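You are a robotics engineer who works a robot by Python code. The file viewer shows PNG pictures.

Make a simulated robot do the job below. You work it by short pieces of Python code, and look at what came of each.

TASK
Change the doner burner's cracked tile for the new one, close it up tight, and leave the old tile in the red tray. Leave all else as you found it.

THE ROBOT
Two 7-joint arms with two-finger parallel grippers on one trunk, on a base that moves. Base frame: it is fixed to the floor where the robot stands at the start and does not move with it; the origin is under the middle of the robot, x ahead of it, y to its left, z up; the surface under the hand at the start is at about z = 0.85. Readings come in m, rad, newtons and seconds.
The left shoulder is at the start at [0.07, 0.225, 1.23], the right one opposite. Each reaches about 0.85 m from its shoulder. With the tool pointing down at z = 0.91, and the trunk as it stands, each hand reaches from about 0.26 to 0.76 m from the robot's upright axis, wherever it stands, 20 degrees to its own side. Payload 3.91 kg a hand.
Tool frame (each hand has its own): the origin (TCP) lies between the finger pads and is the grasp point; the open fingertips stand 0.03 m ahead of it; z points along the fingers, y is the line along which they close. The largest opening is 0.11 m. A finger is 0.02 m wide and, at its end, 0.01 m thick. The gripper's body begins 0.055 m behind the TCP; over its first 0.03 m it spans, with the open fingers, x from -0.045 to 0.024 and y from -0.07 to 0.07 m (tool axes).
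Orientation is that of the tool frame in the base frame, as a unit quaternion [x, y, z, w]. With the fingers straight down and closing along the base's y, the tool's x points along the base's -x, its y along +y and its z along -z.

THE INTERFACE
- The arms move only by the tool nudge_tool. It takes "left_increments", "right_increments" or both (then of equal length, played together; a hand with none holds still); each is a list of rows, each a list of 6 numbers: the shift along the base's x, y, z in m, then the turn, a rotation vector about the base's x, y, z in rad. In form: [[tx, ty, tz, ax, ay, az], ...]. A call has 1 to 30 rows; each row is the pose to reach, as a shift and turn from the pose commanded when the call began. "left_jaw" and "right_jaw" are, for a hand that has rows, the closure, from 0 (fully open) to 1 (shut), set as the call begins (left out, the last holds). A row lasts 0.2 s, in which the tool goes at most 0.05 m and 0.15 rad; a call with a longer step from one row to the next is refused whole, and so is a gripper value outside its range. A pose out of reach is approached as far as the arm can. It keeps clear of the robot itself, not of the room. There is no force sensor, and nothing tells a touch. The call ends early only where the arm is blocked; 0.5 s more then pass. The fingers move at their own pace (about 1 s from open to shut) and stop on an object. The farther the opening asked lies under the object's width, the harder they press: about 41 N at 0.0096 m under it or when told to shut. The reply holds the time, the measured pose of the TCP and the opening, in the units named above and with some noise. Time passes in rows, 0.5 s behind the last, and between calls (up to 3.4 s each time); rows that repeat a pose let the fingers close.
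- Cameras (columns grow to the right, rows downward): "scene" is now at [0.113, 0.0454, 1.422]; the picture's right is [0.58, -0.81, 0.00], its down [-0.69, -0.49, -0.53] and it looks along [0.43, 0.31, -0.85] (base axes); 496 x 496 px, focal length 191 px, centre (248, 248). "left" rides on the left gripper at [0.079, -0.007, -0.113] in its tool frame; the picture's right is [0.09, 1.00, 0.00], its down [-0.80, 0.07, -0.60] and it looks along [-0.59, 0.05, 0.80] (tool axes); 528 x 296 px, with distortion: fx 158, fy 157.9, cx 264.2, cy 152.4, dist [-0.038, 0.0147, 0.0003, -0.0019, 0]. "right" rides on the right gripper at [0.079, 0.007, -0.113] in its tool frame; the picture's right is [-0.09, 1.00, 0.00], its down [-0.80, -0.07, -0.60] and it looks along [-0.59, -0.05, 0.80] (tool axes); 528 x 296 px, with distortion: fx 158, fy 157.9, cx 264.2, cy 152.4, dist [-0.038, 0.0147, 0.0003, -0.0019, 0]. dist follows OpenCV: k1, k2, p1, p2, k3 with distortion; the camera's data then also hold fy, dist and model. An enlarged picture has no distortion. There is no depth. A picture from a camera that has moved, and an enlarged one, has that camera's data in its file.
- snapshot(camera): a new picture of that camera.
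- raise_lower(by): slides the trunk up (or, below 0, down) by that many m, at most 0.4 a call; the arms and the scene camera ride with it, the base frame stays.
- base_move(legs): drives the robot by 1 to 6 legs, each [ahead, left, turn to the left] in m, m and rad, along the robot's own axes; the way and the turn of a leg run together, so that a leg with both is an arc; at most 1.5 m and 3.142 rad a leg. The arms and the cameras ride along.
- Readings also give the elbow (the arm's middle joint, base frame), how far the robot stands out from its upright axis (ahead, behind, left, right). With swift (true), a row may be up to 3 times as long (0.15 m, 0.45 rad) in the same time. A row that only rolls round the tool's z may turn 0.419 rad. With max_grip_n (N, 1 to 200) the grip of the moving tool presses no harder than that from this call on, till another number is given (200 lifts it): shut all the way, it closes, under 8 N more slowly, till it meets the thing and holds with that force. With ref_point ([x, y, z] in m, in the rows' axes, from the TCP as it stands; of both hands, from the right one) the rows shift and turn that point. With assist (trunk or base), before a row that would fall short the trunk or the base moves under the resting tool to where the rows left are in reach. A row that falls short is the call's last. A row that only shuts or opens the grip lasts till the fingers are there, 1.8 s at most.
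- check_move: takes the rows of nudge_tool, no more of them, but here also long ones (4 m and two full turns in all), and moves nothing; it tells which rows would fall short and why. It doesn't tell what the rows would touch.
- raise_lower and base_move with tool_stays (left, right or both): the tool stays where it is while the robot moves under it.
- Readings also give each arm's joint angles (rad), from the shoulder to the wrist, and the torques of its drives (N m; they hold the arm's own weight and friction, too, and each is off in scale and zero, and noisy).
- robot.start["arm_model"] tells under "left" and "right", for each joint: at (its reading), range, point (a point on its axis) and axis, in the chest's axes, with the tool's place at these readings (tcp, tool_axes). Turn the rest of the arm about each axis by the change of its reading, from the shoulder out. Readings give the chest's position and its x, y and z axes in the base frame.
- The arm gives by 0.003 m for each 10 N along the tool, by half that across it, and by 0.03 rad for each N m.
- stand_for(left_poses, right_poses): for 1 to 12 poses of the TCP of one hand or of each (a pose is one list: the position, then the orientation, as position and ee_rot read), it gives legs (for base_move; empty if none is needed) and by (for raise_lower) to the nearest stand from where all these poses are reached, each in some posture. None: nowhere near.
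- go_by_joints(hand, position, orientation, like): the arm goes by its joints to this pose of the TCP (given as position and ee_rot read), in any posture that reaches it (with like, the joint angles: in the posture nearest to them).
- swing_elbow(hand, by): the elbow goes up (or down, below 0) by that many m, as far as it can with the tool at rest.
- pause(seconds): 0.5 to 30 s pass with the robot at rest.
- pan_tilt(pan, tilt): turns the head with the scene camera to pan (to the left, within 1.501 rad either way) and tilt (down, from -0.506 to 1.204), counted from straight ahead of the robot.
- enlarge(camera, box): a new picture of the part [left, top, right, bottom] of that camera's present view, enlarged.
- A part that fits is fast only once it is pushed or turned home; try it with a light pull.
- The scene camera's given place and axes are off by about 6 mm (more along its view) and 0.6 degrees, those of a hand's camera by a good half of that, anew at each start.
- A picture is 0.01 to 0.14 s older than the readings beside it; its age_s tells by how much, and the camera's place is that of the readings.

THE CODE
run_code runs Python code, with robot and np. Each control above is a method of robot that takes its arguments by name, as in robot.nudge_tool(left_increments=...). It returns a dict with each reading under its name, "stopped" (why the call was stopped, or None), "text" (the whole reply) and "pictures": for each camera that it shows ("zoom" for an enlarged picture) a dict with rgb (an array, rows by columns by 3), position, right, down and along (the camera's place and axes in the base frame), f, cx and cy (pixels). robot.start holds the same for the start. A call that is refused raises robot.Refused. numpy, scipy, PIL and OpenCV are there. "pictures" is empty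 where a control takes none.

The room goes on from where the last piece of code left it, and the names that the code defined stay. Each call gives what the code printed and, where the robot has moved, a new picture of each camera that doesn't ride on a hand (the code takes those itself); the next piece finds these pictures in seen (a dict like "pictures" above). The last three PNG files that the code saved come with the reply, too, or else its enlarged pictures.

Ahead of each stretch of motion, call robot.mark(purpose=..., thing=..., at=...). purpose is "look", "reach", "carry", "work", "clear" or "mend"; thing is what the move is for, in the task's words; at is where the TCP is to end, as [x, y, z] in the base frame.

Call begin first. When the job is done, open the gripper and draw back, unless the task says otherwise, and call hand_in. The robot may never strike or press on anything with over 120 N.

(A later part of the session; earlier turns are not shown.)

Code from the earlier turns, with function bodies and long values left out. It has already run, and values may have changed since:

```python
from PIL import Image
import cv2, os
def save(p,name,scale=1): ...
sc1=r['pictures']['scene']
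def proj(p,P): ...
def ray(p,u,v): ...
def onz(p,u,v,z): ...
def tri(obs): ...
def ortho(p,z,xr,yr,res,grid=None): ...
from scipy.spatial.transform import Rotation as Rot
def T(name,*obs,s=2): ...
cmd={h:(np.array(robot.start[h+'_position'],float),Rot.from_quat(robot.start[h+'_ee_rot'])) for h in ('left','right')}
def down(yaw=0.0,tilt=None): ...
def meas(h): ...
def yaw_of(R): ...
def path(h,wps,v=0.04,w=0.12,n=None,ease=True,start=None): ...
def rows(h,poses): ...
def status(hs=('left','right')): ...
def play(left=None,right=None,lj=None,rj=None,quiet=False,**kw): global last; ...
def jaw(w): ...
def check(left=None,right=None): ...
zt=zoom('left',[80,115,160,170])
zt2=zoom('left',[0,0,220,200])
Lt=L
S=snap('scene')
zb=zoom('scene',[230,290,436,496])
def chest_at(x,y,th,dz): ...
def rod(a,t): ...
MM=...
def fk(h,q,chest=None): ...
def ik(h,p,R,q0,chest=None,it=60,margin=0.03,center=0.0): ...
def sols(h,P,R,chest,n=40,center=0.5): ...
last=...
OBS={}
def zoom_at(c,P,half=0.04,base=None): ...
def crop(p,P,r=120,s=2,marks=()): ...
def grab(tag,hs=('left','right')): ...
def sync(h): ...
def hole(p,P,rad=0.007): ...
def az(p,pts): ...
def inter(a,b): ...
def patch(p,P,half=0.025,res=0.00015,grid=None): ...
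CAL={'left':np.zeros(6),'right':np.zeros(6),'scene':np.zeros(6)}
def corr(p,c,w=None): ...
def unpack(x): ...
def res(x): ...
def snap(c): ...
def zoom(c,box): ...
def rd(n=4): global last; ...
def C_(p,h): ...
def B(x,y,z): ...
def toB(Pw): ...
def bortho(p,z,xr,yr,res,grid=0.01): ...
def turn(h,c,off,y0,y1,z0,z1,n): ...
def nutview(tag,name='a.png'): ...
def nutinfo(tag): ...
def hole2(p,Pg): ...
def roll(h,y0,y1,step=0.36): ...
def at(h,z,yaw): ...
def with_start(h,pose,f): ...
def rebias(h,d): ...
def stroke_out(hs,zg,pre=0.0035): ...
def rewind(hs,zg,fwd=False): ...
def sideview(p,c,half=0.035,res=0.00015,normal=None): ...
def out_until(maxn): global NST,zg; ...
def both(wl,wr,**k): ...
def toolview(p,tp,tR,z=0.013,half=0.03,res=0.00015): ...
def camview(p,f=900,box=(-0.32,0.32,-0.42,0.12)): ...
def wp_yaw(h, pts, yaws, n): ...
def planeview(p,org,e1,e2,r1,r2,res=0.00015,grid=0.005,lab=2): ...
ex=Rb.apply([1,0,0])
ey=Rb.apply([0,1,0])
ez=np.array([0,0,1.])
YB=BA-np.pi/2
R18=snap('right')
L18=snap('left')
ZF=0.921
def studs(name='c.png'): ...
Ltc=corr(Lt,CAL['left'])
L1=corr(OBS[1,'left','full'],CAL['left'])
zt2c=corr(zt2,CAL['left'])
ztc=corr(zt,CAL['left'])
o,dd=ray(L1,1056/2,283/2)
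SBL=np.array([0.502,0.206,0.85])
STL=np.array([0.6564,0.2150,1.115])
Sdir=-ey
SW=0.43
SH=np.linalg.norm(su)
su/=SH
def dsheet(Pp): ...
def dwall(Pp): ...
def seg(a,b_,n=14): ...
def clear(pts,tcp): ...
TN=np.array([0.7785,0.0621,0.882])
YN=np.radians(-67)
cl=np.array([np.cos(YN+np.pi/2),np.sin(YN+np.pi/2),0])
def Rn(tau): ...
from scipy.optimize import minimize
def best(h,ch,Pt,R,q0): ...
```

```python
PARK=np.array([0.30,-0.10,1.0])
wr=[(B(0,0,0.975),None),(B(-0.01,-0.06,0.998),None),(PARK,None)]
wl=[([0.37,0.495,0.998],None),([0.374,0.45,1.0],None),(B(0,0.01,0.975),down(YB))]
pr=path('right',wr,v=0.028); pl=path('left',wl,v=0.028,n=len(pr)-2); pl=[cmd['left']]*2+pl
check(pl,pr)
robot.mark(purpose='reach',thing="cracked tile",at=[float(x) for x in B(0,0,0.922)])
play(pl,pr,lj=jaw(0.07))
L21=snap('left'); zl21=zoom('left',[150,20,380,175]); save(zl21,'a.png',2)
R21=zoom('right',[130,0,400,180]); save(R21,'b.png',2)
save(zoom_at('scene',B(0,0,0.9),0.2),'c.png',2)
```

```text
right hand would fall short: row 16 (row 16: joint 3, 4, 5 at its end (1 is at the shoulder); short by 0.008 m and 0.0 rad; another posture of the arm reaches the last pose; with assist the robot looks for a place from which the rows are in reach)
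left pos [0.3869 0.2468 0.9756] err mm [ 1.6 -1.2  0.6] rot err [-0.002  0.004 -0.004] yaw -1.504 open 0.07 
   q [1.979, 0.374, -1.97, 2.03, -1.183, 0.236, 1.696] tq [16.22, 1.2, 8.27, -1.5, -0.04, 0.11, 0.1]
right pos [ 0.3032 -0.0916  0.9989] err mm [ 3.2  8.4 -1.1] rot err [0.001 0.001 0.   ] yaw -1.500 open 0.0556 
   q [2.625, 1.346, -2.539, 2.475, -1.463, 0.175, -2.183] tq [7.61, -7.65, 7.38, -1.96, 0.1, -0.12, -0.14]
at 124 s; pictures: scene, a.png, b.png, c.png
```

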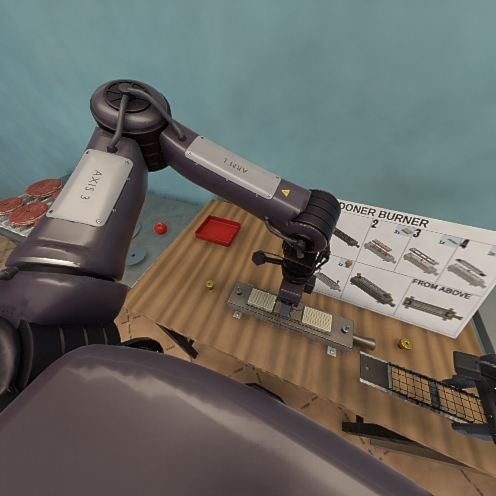

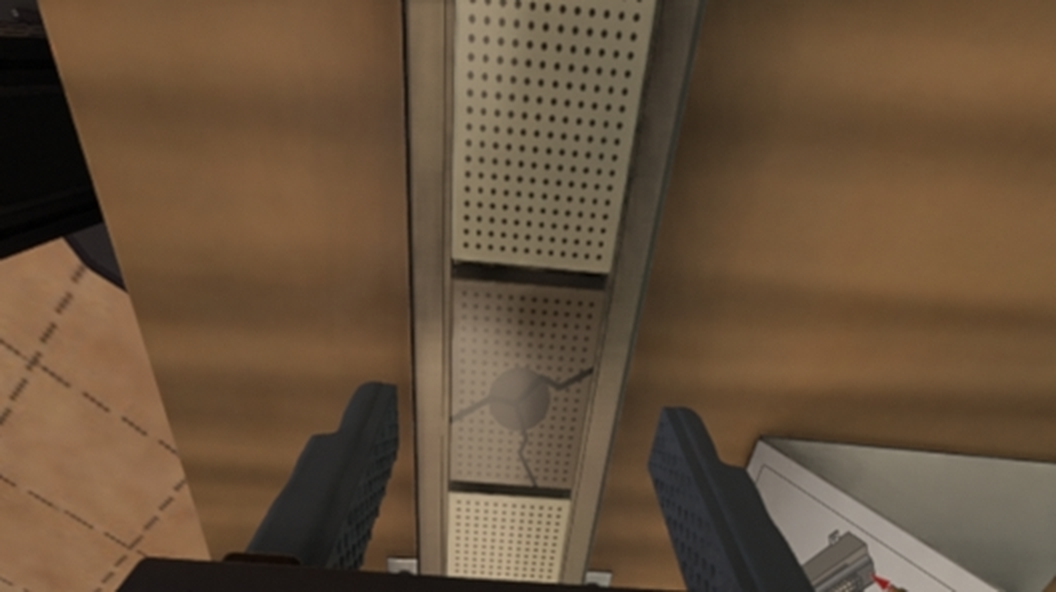

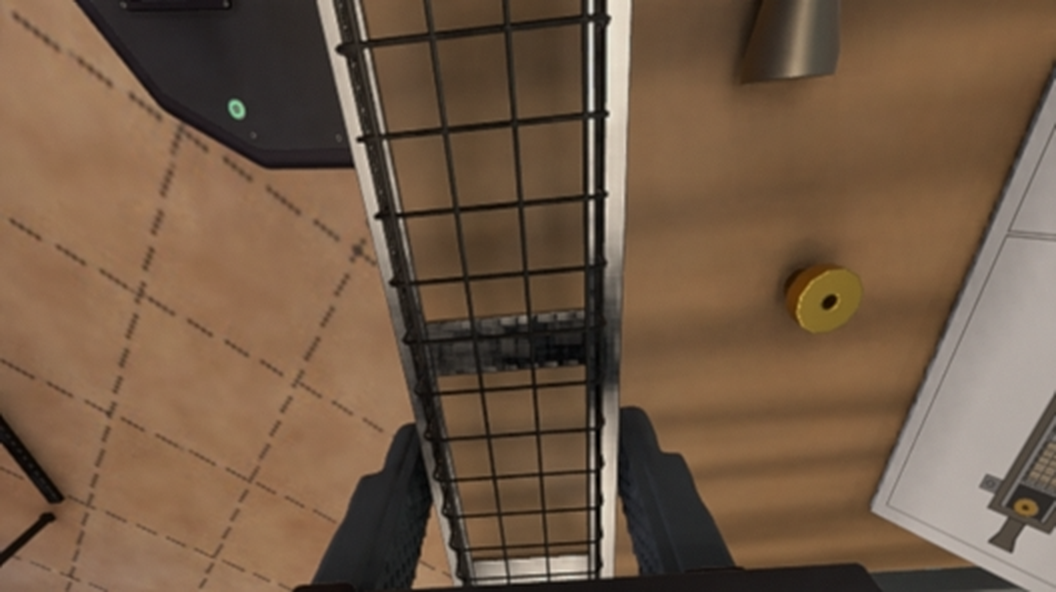

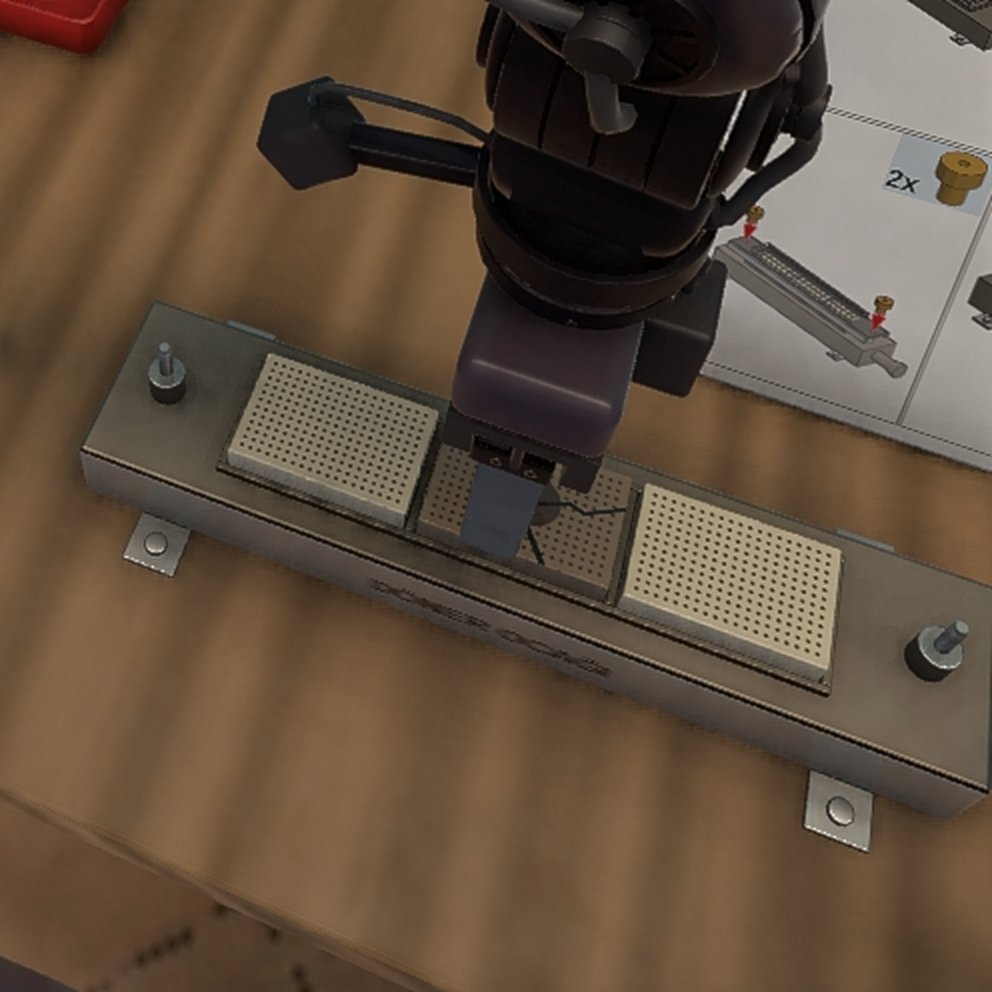

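```python
cmd['right']=(meas('right')[0],cmd['right'][1])
Image.fromarray(bortho(zl21,0.9045,(-0.04,0.04),(-0.08,0.1),0.00015)).save('a.png')
zs3=zoom_at('scene',B(-0.02,-0.06,0.895),0.03); save(zs3,'b.png',2)
Image.fromarray(planeview(zs3,B(-0.0235,0,0),-ey,ez,(0.02,0.14),(0.86,0.93))).save('c.png')
```

```text
at 124 s; pictures: a.png, b.png, c.png
```

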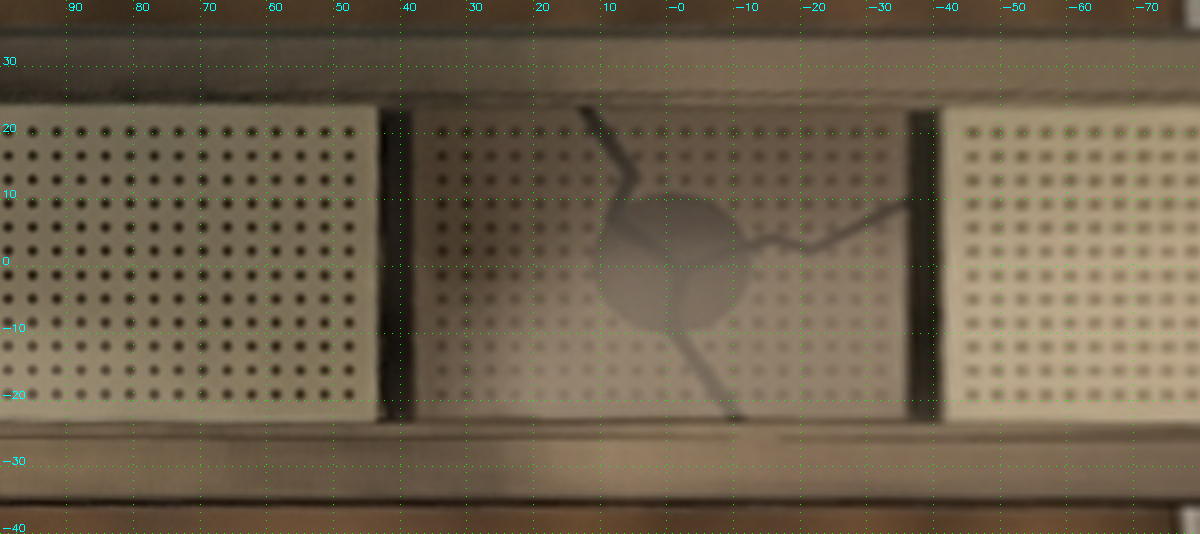

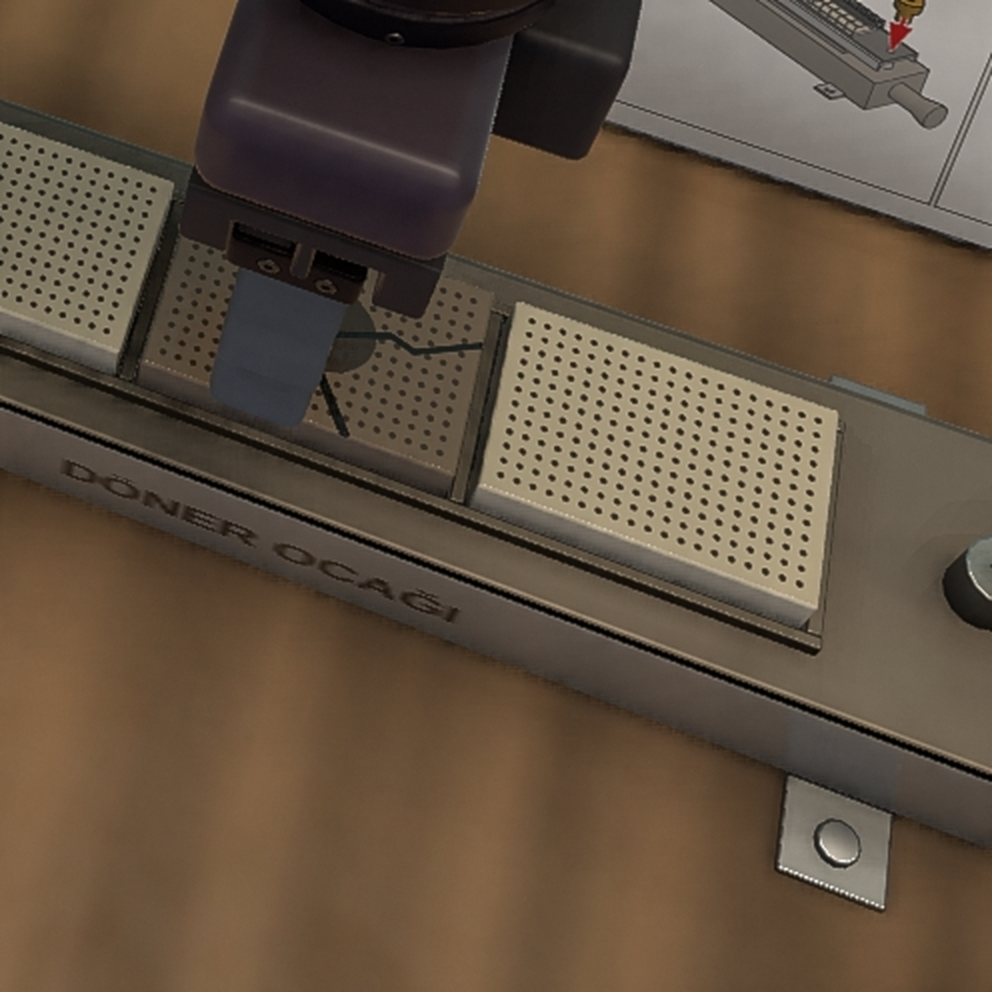

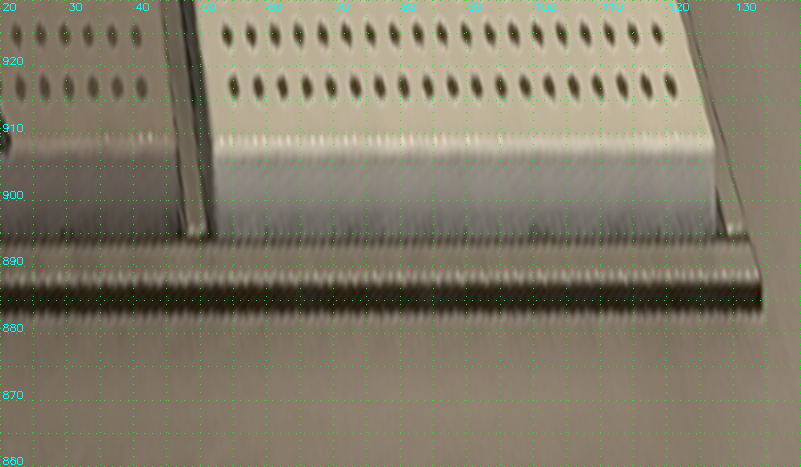

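```python
ZT=0.925
play(left=path('left',[(B(0.0003,0.001,ZT),down(YB))],v=0.014),lj=jaw(0.064))
play(left=[cmd['left']],lj=1,max_grip_n=20)
OLD_GRIP=meas('left'); zl22=zoom('left',[150,20,380,175]); save(zl22,'a.png',2)
if 0.04<last['left_opening']<0.05:
    robot.mark(purpose='carry',thing="cracked tile",at=[0.615,0.60,0.89])
    play(left=path('left',[(B(0.0003,0.001,ZT+0.03),None)],v=0.007))
    zl23=zoom('left',[150,20,380,175]); save(zl23,'b.png',2)
    save(zoom_at('scene',B(0,0,0.9),0.12),'c.png',2)
for n,(u,v) in dict(a=(612,141),b=(767,148),c=(724,258),d=(596,256)).items(): print(n,onz(Ltc,u/2,v/2,0.874))
```

```text
left pos [0.3863 0.2399 0.9248] err mm [ 0.1  0.9 -0.2] rot err [ 0.004 -0.001 -0.004] yaw -1.504 open 0.0643 
   q [1.869, 0.312, -2.03, 1.974, -1.133, 0.119, 1.693] tq [16.09, 0.5, 7.86, -1.21, 0.05, 0.0, 0.1]
left pos [0.3865 0.2397 0.9253] err mm [0.3 0.7 0.3] rot err [0.003 0.003 0.002] yaw -1.499 open 0.0472 
   q [1.869, 0.312, -2.026, 1.97, -1.134, 0.124, 1.695] tq [16.73, 0.21, 8.17, -1.7, 0.07, -0.16, 0.06]
left pos [0.3861 0.2389 0.9559] err mm [-0.1 -0.1  0.9] rot err [-0.003 -0.     0.002] yaw -1.499 open 0.0475 
   q [1.941, 0.339, -1.995, 2.009, -1.155, 0.188, 1.712] tq [16.45, 0.81, 8.04, -1.58, -0.03, 0.11, 0.06]
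a [0.554  0.5336 0.874 ]
b [0.544  0.6924 0.874 ]
c [0.6692 0.7058 0.874 ]
d [0.6817 0.5452 0.874 ]
at 128 s; pictures: scene, a.png, b.png, c.png
```

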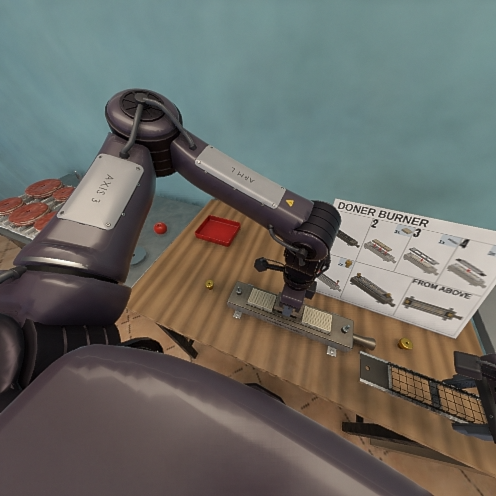

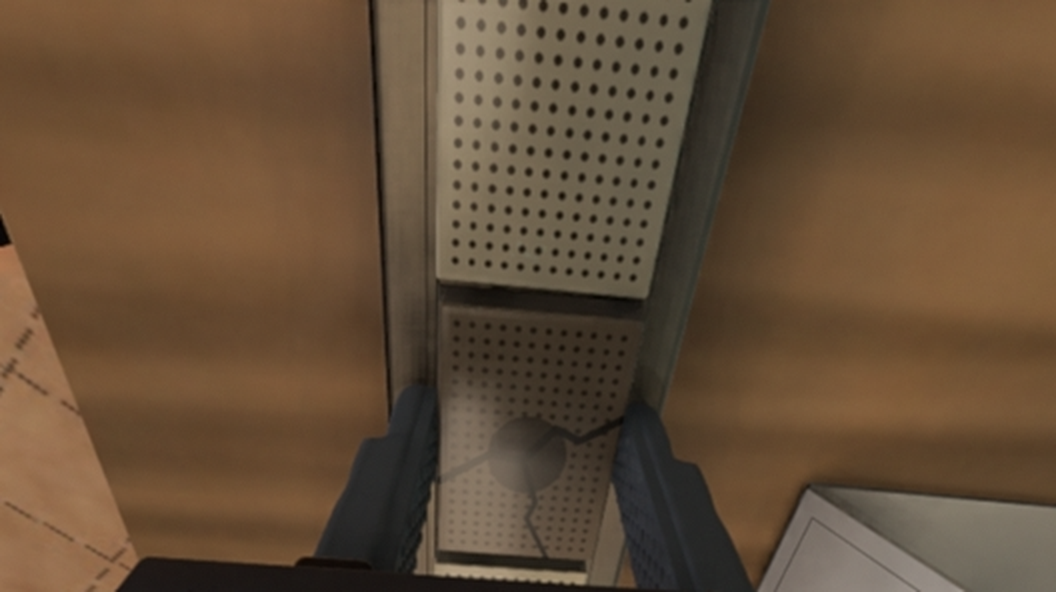

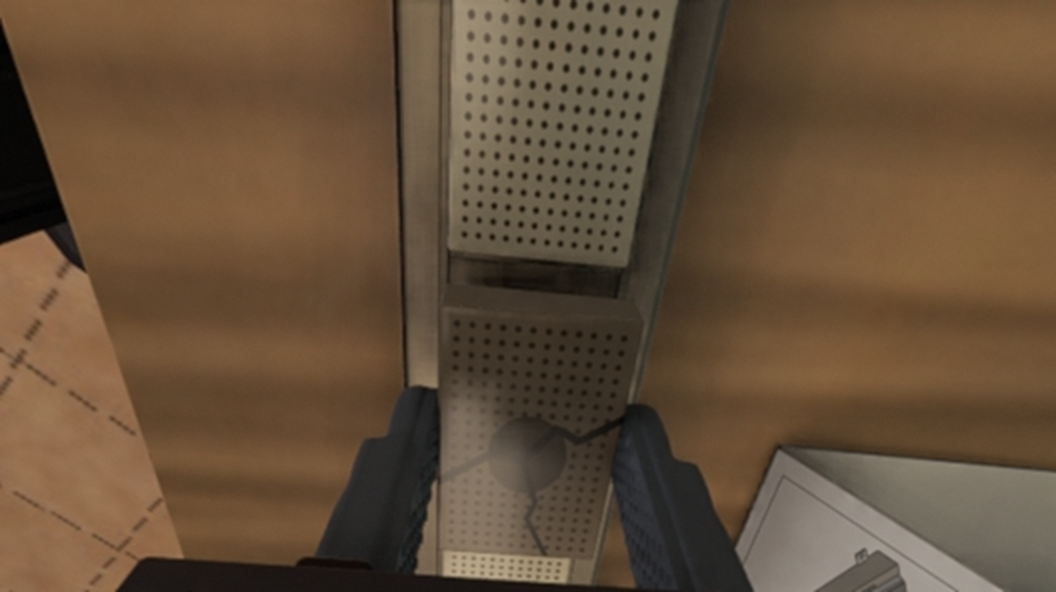

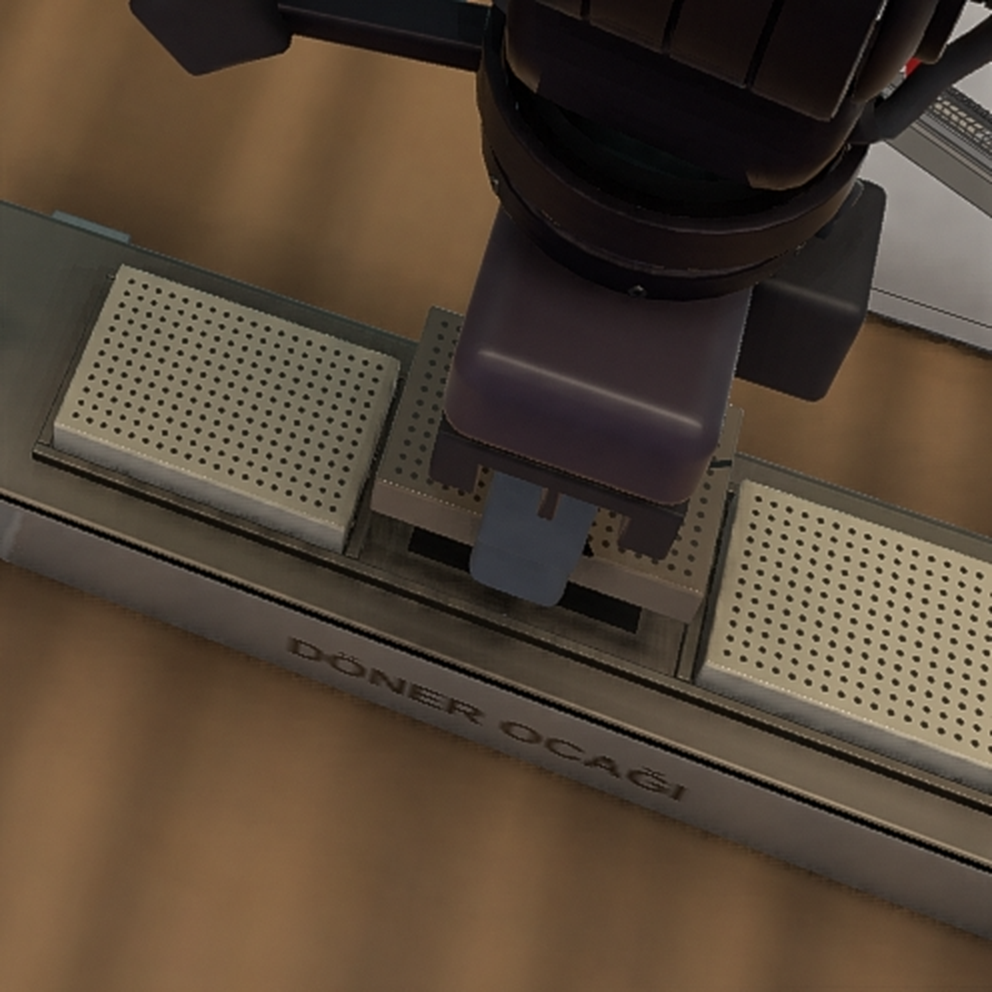

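```python
TR=np.array([0.607,0.600])
ps=path('left',[([0.40,0.27,0.985],None),([0.55,0.52,0.975],None),([*TR,0.935],None),([*TR,0.900],None)],v=0.04)
ps+=[(np.array([*TR,z]),ps[-1][1]) for z in (0.894,0.890,0.888)]
a=robot.check_move(left_increments=rows('left',ps))['text']; print(a)
if 'every row' in a:
    play(left=ps)
    save(snap('left'),'a.png',2); save(zoom_at('scene',[*TR,0.86],0.1),'b.png',1.5)
```

```text
every row is in reach
left pos [0.6089 0.6025 0.8887] err mm [1.9 2.5 0.7] rot err [-0.001 -0.001  0.002] yaw -1.499 open 0.0475 
   q [1.656, 0.623, -2.189, 0.845, -1.168, 0.421, 0.365] tq [19.92, -1.75, 5.07, -2.32, 0.31, 0.17, 0.12]
at 131 s; pictures: scene, a.png, b.png
```

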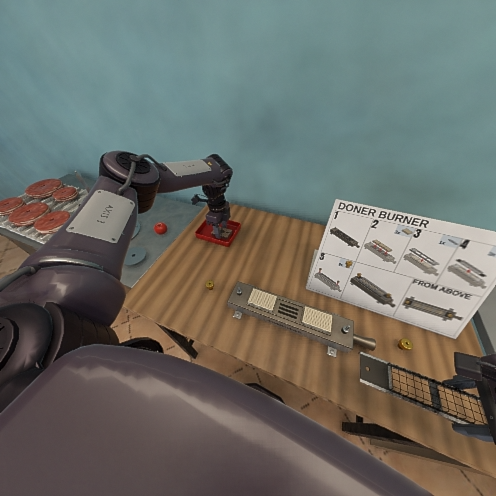

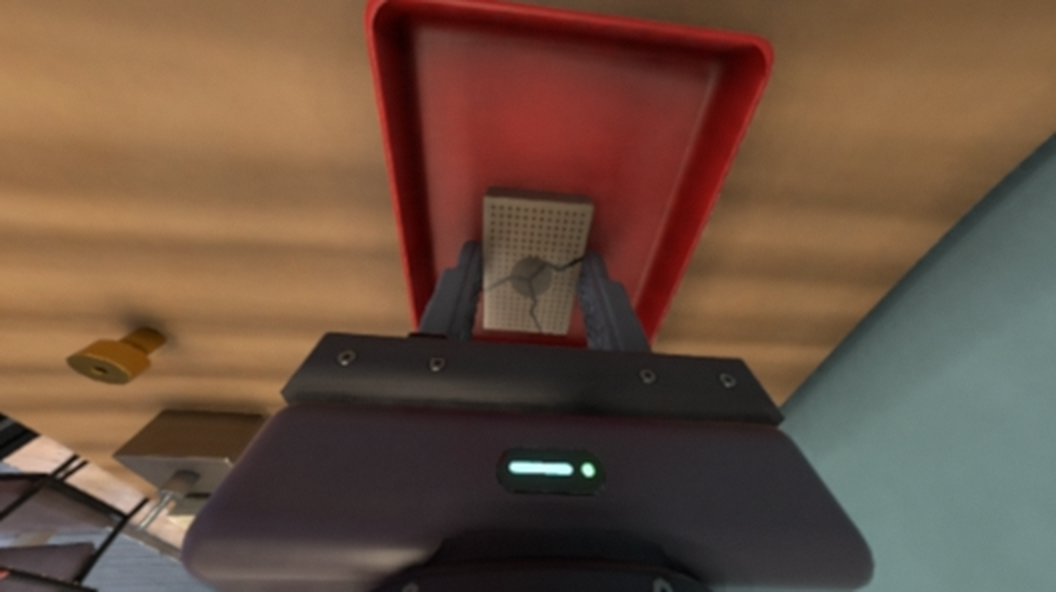

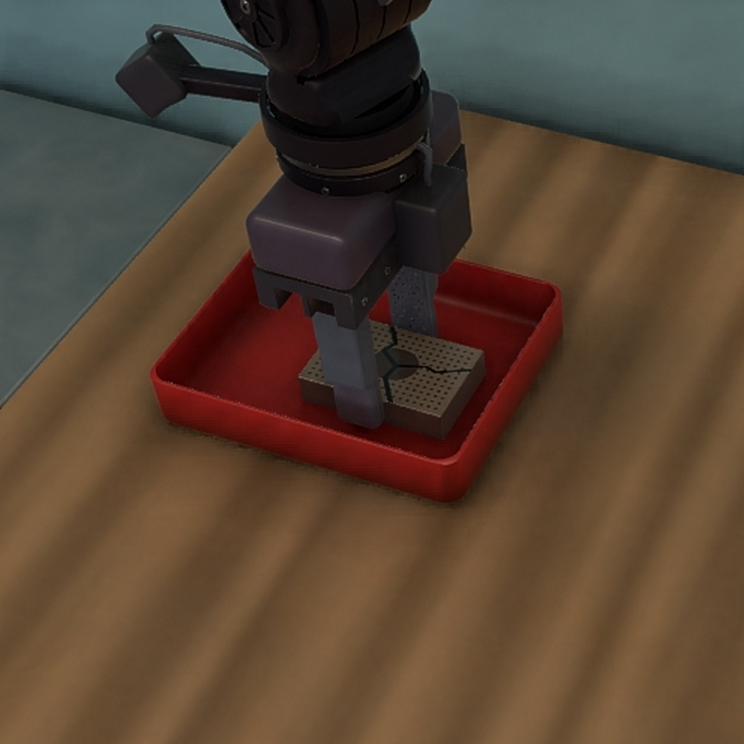

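```python
robot.mark(purpose='clear',thing="cracked tile",at=[0.61,0.53,0.98])
play(left=[cmd['left']],lj=jaw(0.066),quiet=True)
ps=path('left',[([*TR,0.935],None),([0.615,0.53,0.98],down(YN))],v=0.035)
a=robot.check_move(left_increments=rows('left',ps))['text']; print(a)
play(left=ps)
REF_OPEN=studs('a.png'); REF_MID=zoom_at('scene',B(0,0,0.895),0.03); REF_BASE=last['robot x, y, heading']; print(REF_BASE,last['head pan, tilt'],last['chest position'])
save(REF_MID,'b.png',2); save(zoom_at('scene',[*TR,0.86],0.1),'c.png',1.5)
for z in (0.15,0.25,0.3): print(z,[np.round(onz(R21,u/2,v/2,z)[:2]-[0.0014,0.2042],3) for u,v in ((350,166),(262,165),(165,115),(75,0))])
A=corr(OBS[2,'left','full'],CAL['left']);B1=corr(OBS[1,'right','full'],CAL['right'])
print('rail',inter(az(R18,[(175,173),(95,189),(10,207)]),az(L18,[(250,281),(125,375),(50,424)])),inter(az(R18,[(205,219),(140,243),(75,270)]),az(L18,[(262,311),(155,407),(12,518)])))
```

```text
every row is in reach
left pos [0.616  0.5309 0.9788] err mm [ 1.   0.9 -1.2] rot err [0.005 0.004 0.004] yaw -1.165 open 0.0664 
   q [1.829, 0.578, -2.096, 0.981, -1.372, 0.387, 0.796] tq [21.72, -1.37, 6.2, -2.37, 0.03, 0.12, 0.08]
[0.0014, 0.2042, -0.0] [0.449, 0.85] [0.0047, 0.2015, 1.2294]
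0.15 [array([ 0.026, -0.26 ]), array([-0.114, -0.258]), array([-0.241, -0.193]), array([-0.31 , -0.067])]
0.25 [array([ 0.055, -0.256]), array([-0.07 , -0.253]), array([-0.184, -0.195]), array([-0.246, -0.083])]
0.3 [array([ 0.069, -0.253]), array([-0.048, -0.251]), array([-0.156, -0.197]), array([-0.214, -0.09 ])]
rail [-0.0552  0.2308] [-0.0512  0.1735]
at 135 s; pictures: scene, a.png, b.png, c.png
```

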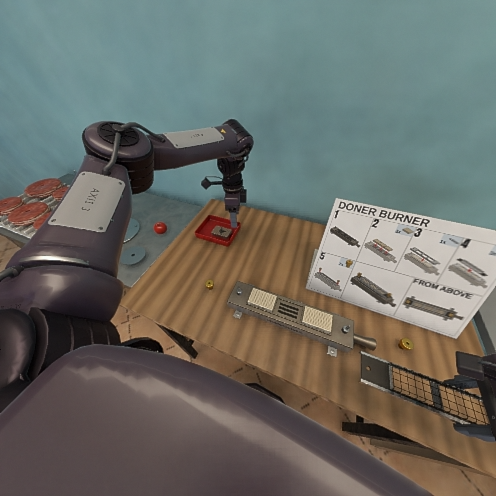

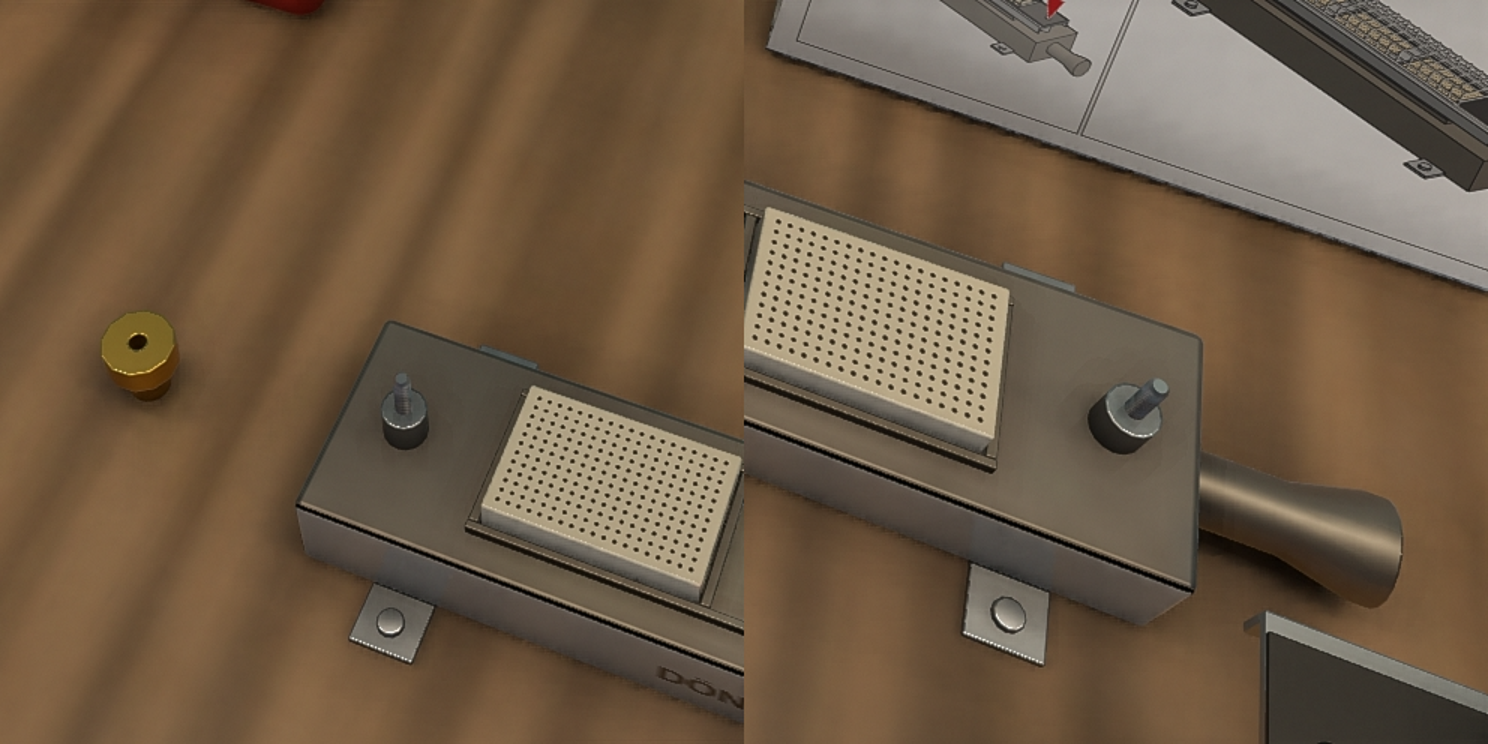

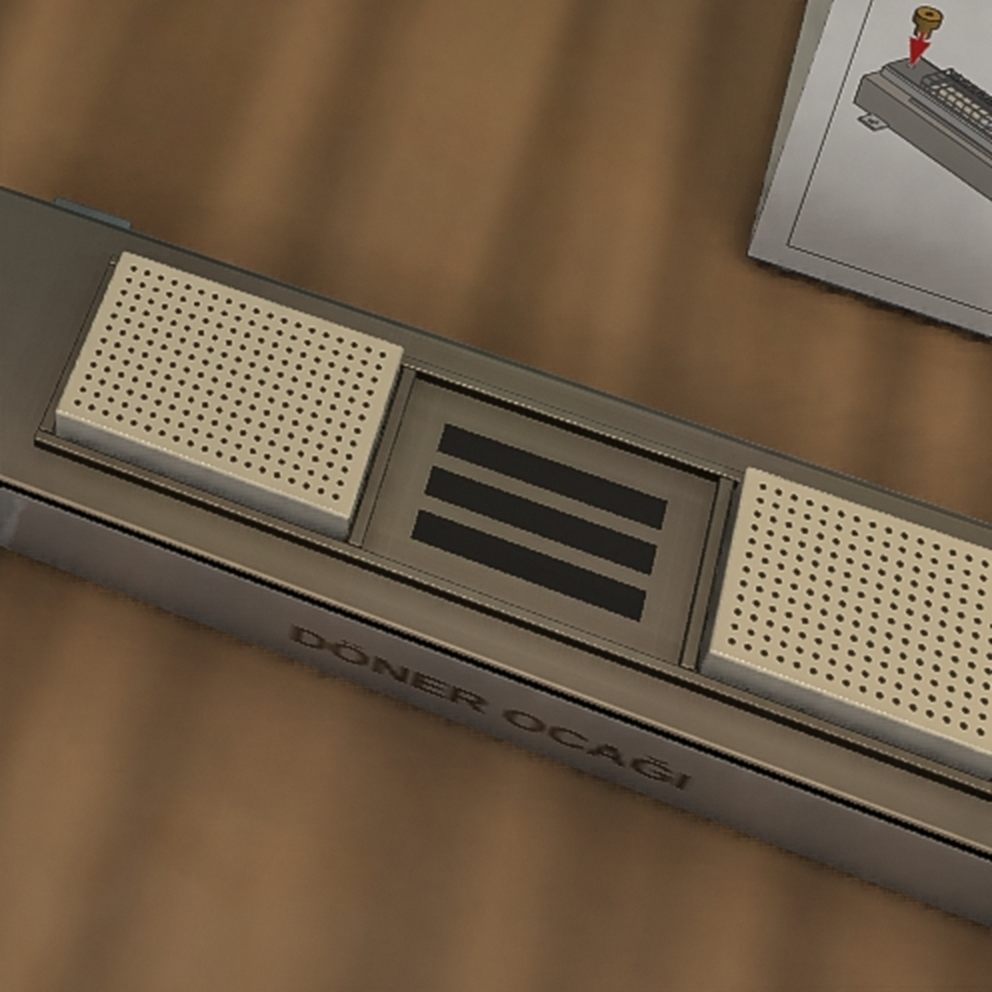

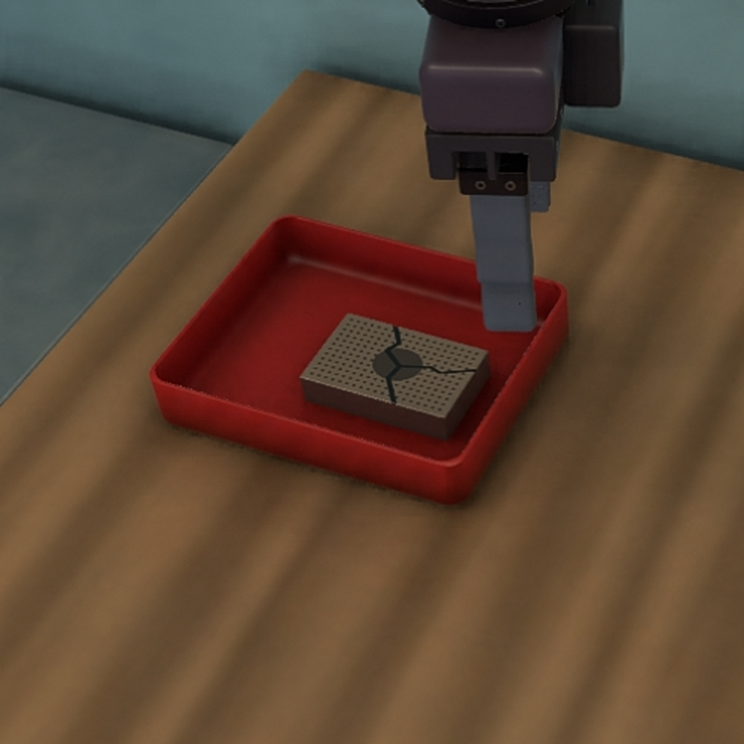

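```python
o,dd=ray(A,950/2,546/2); print('chest bottom',o+dd*(0.08-o[0])/dd[0])
q=np.array(last['left_joint angles'])
for s in np.linspace(0,1,6):
    ch=chest_at(0.17*s,0.204-0.034*s,-0.5*s,0); q,e,pts=ik('left',cmd['left'][0],cmd['left'][1],q,ch); print(round(s,1),round(e,4),np.round(q,2),np.round(pts[3],2))
for tau in (0.0,0.12,0.2):
  qq=q.copy(); print('tau',tau)
  for Pt in ([0.70,0.42,0.98],[0.75,0.3,0.975],[0.765,0.2,0.96],[0.772,0.09,0.94],[0.7785,0.062,0.91],TN):
    qq,e,pts=ik('left',Pt,Rn(tau),qq,ch); print('  ',Pt,round(e,4),np.round(qq,2),np.round(clear(pts,np.array(Pt)),3),np.round(pts[3],2))
S=snap('scene'); im=cv2.resize(S['rgb'].astype(np.uint8),None,fx=2,fy=2,interpolation=cv2.INTER_CUBIC)
t,_,pts,_=fk('left',last['left_joint angles'])
for Pp in list(seg(pts[3],pts[4],5))+[pts[5],pts[6]]:
    uv=proj(S,Pp)*2; dpt=(Pp-S['position'])@S['along']; cv2.circle(im,tuple(int(v) for v in uv),int(0.04*382/dpt),(0,255,0),1)
Image.fromarray(im[180:520,140:600]).resize((1380,1020)).save('a.png')
```

```text
chest bottom [0.08   0.284  1.0404]
0.0 0.0 [ 1.81  0.54 -2.1   0.94 -1.37  0.4   0.79] [0.33 0.57 1.28]
0.2 0.0 [ 1.89  0.88 -2.06  1.29 -1.39  0.26  0.89] [0.34 0.61 1.29]
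0.4 0.0 [ 2.03  1.18 -2.14  1.55 -1.44  0.17  0.94] [0.35 0.64 1.28]
0.6 0.0217 [ 2.42  1.4  -2.54  1.71 -1.44  0.12  0.96] [0.37 0.64 1.27]
0.8 0.0938 [ 2.38  1.55 -2.54  1.69 -1.44  0.01  0.93] [0.43 0.63 1.23]
1.0 0.0001 [ 1.22  2.12 -1.34  2.08 -1.43  0.13  0.89] [0.35 0.63 1.28]
tau 0.0
   [0.7, 0.42, 0.98] 0.0001 [ 0.41  1.76 -0.5   1.94 -1.44  0.13  1.2 ] [0.238 0.208 0.156] [0.48 0.6  1.28]
   [0.75, 0.3, 0.975] 0.0 [-0.69  2.16  0.39  1.81 -1.09  0.34  1.54] [0.158 0.125 0.115] [0.56 0.49 1.35]
   [0.765, 0.2, 0.96] 0.0 [-0.94  2.43  0.58  1.67 -0.99  0.41  1.74] [0.13  0.108 0.107] [0.6  0.41 1.35]
   [0.772, 0.09, 0.94] 0.049 [-1.12  2.54  0.81  1.56 -1.    0.35  1.84] [0.115 0.094 0.115] [0.62 0.36 1.33]
   [0.7785, 0.062, 0.91] 0.0914 [-1.12  2.54  0.75  1.6  -0.88  0.32  1.89] [0.099 0.084 0.117] [0.62 0.36 1.33]
   [0.7785 0.0621 0.882 ] 0.1065 [-1.12  2.54  0.68  1.63 -0.79  0.3   1.91] [0.083 0.076 0.118] [0.62 0.36 1.33]
tau 0.12
   [0.7, 0.42, 0.98] 0.0 [ 1.22  1.75 -1.23  1.95 -1.44  0.11  1.12] [0.261 0.22  0.16 ] [0.45 0.61 1.25]
   [0.75, 0.3, 0.975] 0.0 [ 1.75  1.34 -1.76  1.8  -1.43  0.07  1.36] [0.182 0.132 0.119] [0.55 0.55 1.24]
   [0.765, 0.2, 0.96] 0.0 [ 1.7   1.04 -1.78  1.66 -1.35  0.07  1.53] [0.14  0.101 0.111] [0.61 0.47 1.25]
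   [0.772, 0.09, 0.94] 0.0 [ 1.64  0.69 -1.78  1.41 -1.3   0.08  1.63] [0.116 0.1   0.112] [0.64 0.37 1.24]
   [0.7785, 0.062, 0.91] 0.0 [ 1.59  0.58 -1.81  1.28 -1.24  0.08  1.62] [0.097 0.101 0.107] [0.64 0.34 1.23]
   [0.7785 0.0621 0.882 ] 0.0 [ 1.54  0.57 -1.82  1.25 -1.19  0.06  1.6 ] [0.079 0.099 0.107] [0.64 0.34 1.22]
tau 0.2
   [0.7, 0.42, 0.98] 0.0 [ 1.26  1.82 -1.29  1.97 -1.35  0.16  1.09] [0.273 0.227 0.163] [0.44 0.62 1.25]
   [0.75, 0.3, 0.975] 0.0003 [ 1.3   1.4  -1.26  1.82 -1.44  0.02  1.31] [0.191 0.136 0.122] [0.54 0.56 1.22]
   [0.765, 0.2, 0.96] 0.0 [ 1.39  1.1  -1.37  1.69 -1.42 -0.05  1.47] [0.141 0.097 0.114] [0.59 0.49 1.21]
   [0.772, 0.09, 0.94] 0.0 [ 1.4   0.76 -1.41  1.44 -1.39 -0.12  1.55] [0.101 0.095 0.114] [0.63 0.4  1.19]
   [0.7785, 0.062, 0.91] 0.0 [ 1.37  0.66 -1.45  1.32 -1.33 -0.14  1.52] [0.079 0.101 0.11 ] [0.63 0.37 1.18]
   [0.7785 0.0621 0.882 ] 0.0 [ 1.33  0.65 -1.47  1.29 -1.27 -0.16  1.49] [0.065 0.103 0.109] [0.63 0.36 1.17]
at 135 s; pictures: a.png
```

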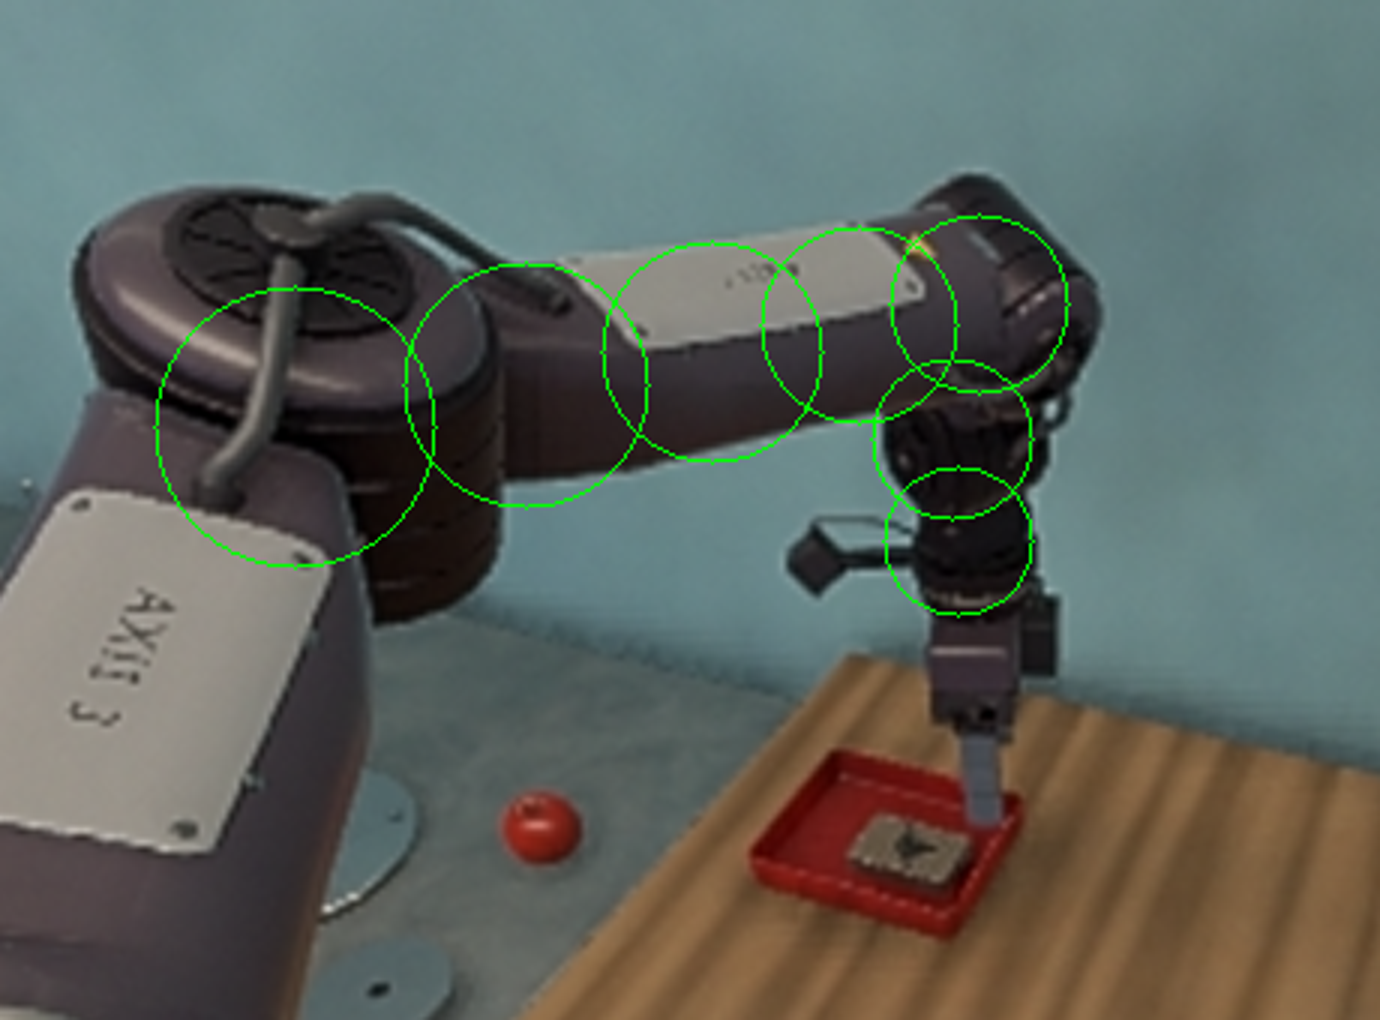

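```python
robot.mark(purpose='reach',thing="new tile",at=[0.7785,0.062,0.885])
last=robot.base_move(legs=[[0.168,-0.025,0]],tool_stays='left')
print(last['text'])
ok='cut short' not in last['text'] and not last['stopped']
if ok:
    bx,by,th=last['robot x, y, heading']; rel=np.array(last['left_position'][:2])-[bx,by]
    print('after turn',np.array([bx,by])+rod([0,0,1],-0.48)[:2,:2]@rel)
save(snap('left'),'a.png',2)
```

```text
time: 138.5
left_position: [0.6161, 0.5307, 0.9788]
left_ee_rot: [0.551, 0.835, 0.001, -0.002]
left_opening: 0.0664
left_joint angles: [2.018, 1.176, -2.073, 1.838, -1.445, 0.138, 1.037]
left_joint torques: [14.19, -4.54, 8.67, -0.84, -0.02, 0.09, 0.03]
left_elbow: [0.3638, 0.6685, 1.2765]
right_position: [0.4732, -0.1167, 1.0003]
right_ee_rot: [0.682, 0.732, 0.0, -0.001]
right_opening: 0.0556
right_joint angles: [2.632, 1.351, -2.538, 2.477, -1.47, 0.18, -2.187]
right_joint torques: [6.94, -7.92, 7.4, -1.92, 0.22, 0.04, -0.09]
right_elbow: [0.289, -0.3406, 1.2925]
trunk travel left (down, up): [-0.726, 0.214]
robot x, y, heading: [0.1677, 0.1759, -0.004]
stands out: [0.507, 0.265, 0.569, 0.589]
chest position: [0.1735, 0.1755, 1.2306]
chest axes: [[1.0, -0.0037, -0.0039], [0.0037, 1.0, 0.0003], [0.0039, -0.0003, 1.0]]
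head pan, tilt: [0.449, 0.85]
after turn [0.7293 0.2835]
at 139 s; pictures: scene, a.png
```

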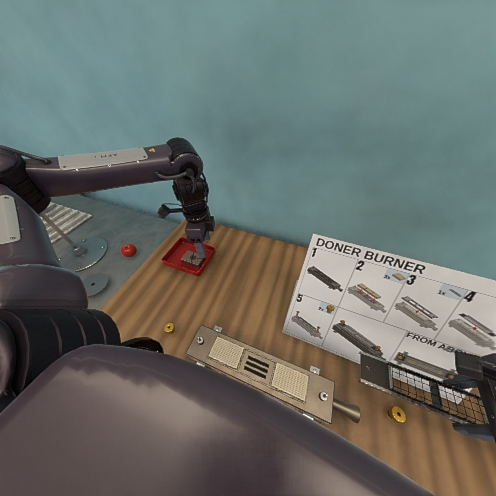

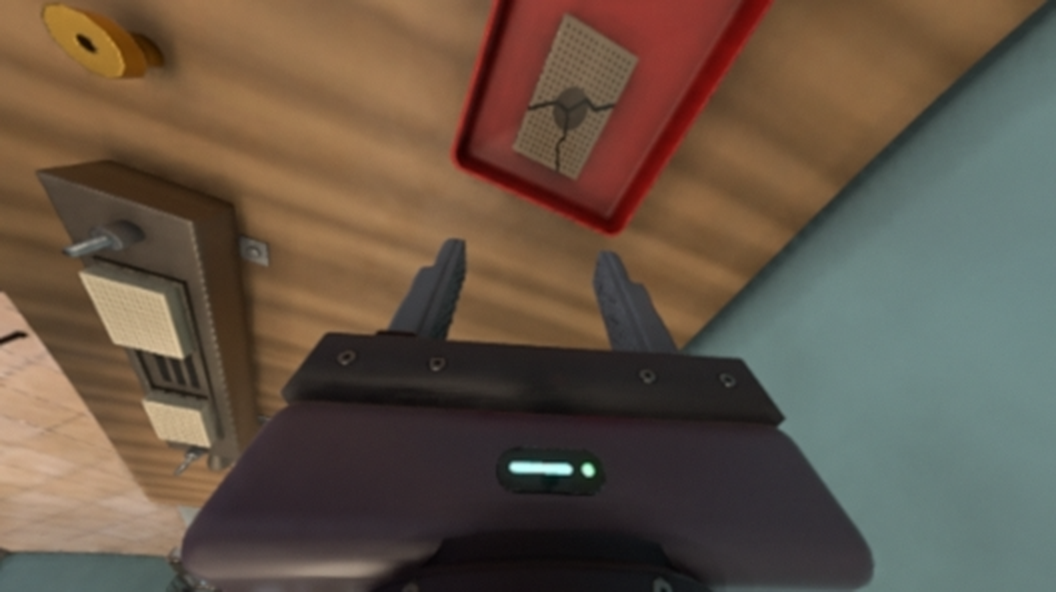

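```python
last=robot.base_move(legs=[[0,0,-0.48]])
print(last['text'])
for h in ('left','right'): cmd[h]=meas(h)
L24=snap('left'); save(L24,'a.png',2)
save(zoom('right',[130,0,400,180]),'b.png',2)
```

```text
time: 140.4
left_position: [0.729, 0.2888, 0.9792]
left_ee_rot: [0.731, 0.682, -0.001, -0.002]
left_opening: 0.0664
left_joint angles: [2.018, 1.173, -2.073, 1.836, -1.443, 0.138, 1.035]
left_joint torques: [13.94, -4.36, 9.11, -0.61, 0.09, 0.04, 0.04]
left_elbow: [0.5697, 0.5278, 1.2815]
right_position: [0.306, -0.2232, 1.0008]
right_ee_rot: [0.834, 0.552, -0.001, 0.0]
right_opening: 0.0556
right_joint angles: [2.632, 1.349, -2.538, 2.475, -1.468, 0.18, -2.187]
right_joint torques: [7.11, -8.39, 7.98, -1.97, 0.23, -0.03, -0.04]
right_elbow: [0.0408, -0.3366, 1.29]
trunk travel left (down, up): [-0.726, 0.214]
robot x, y, heading: [0.1689, 0.1769, -0.477]
stands out: [0.507, 0.265, 0.569, 0.588]
chest position: [0.1732, 0.1751, 1.2307]
chest axes: [[0.888, -0.4599, -0.0034], [0.4599, 0.888, -0.0004], [0.0032, -0.0012, 1.0]]
head pan, tilt: [0.45, 0.85]
at 140 s; pictures: scene, a.png, b.png
```

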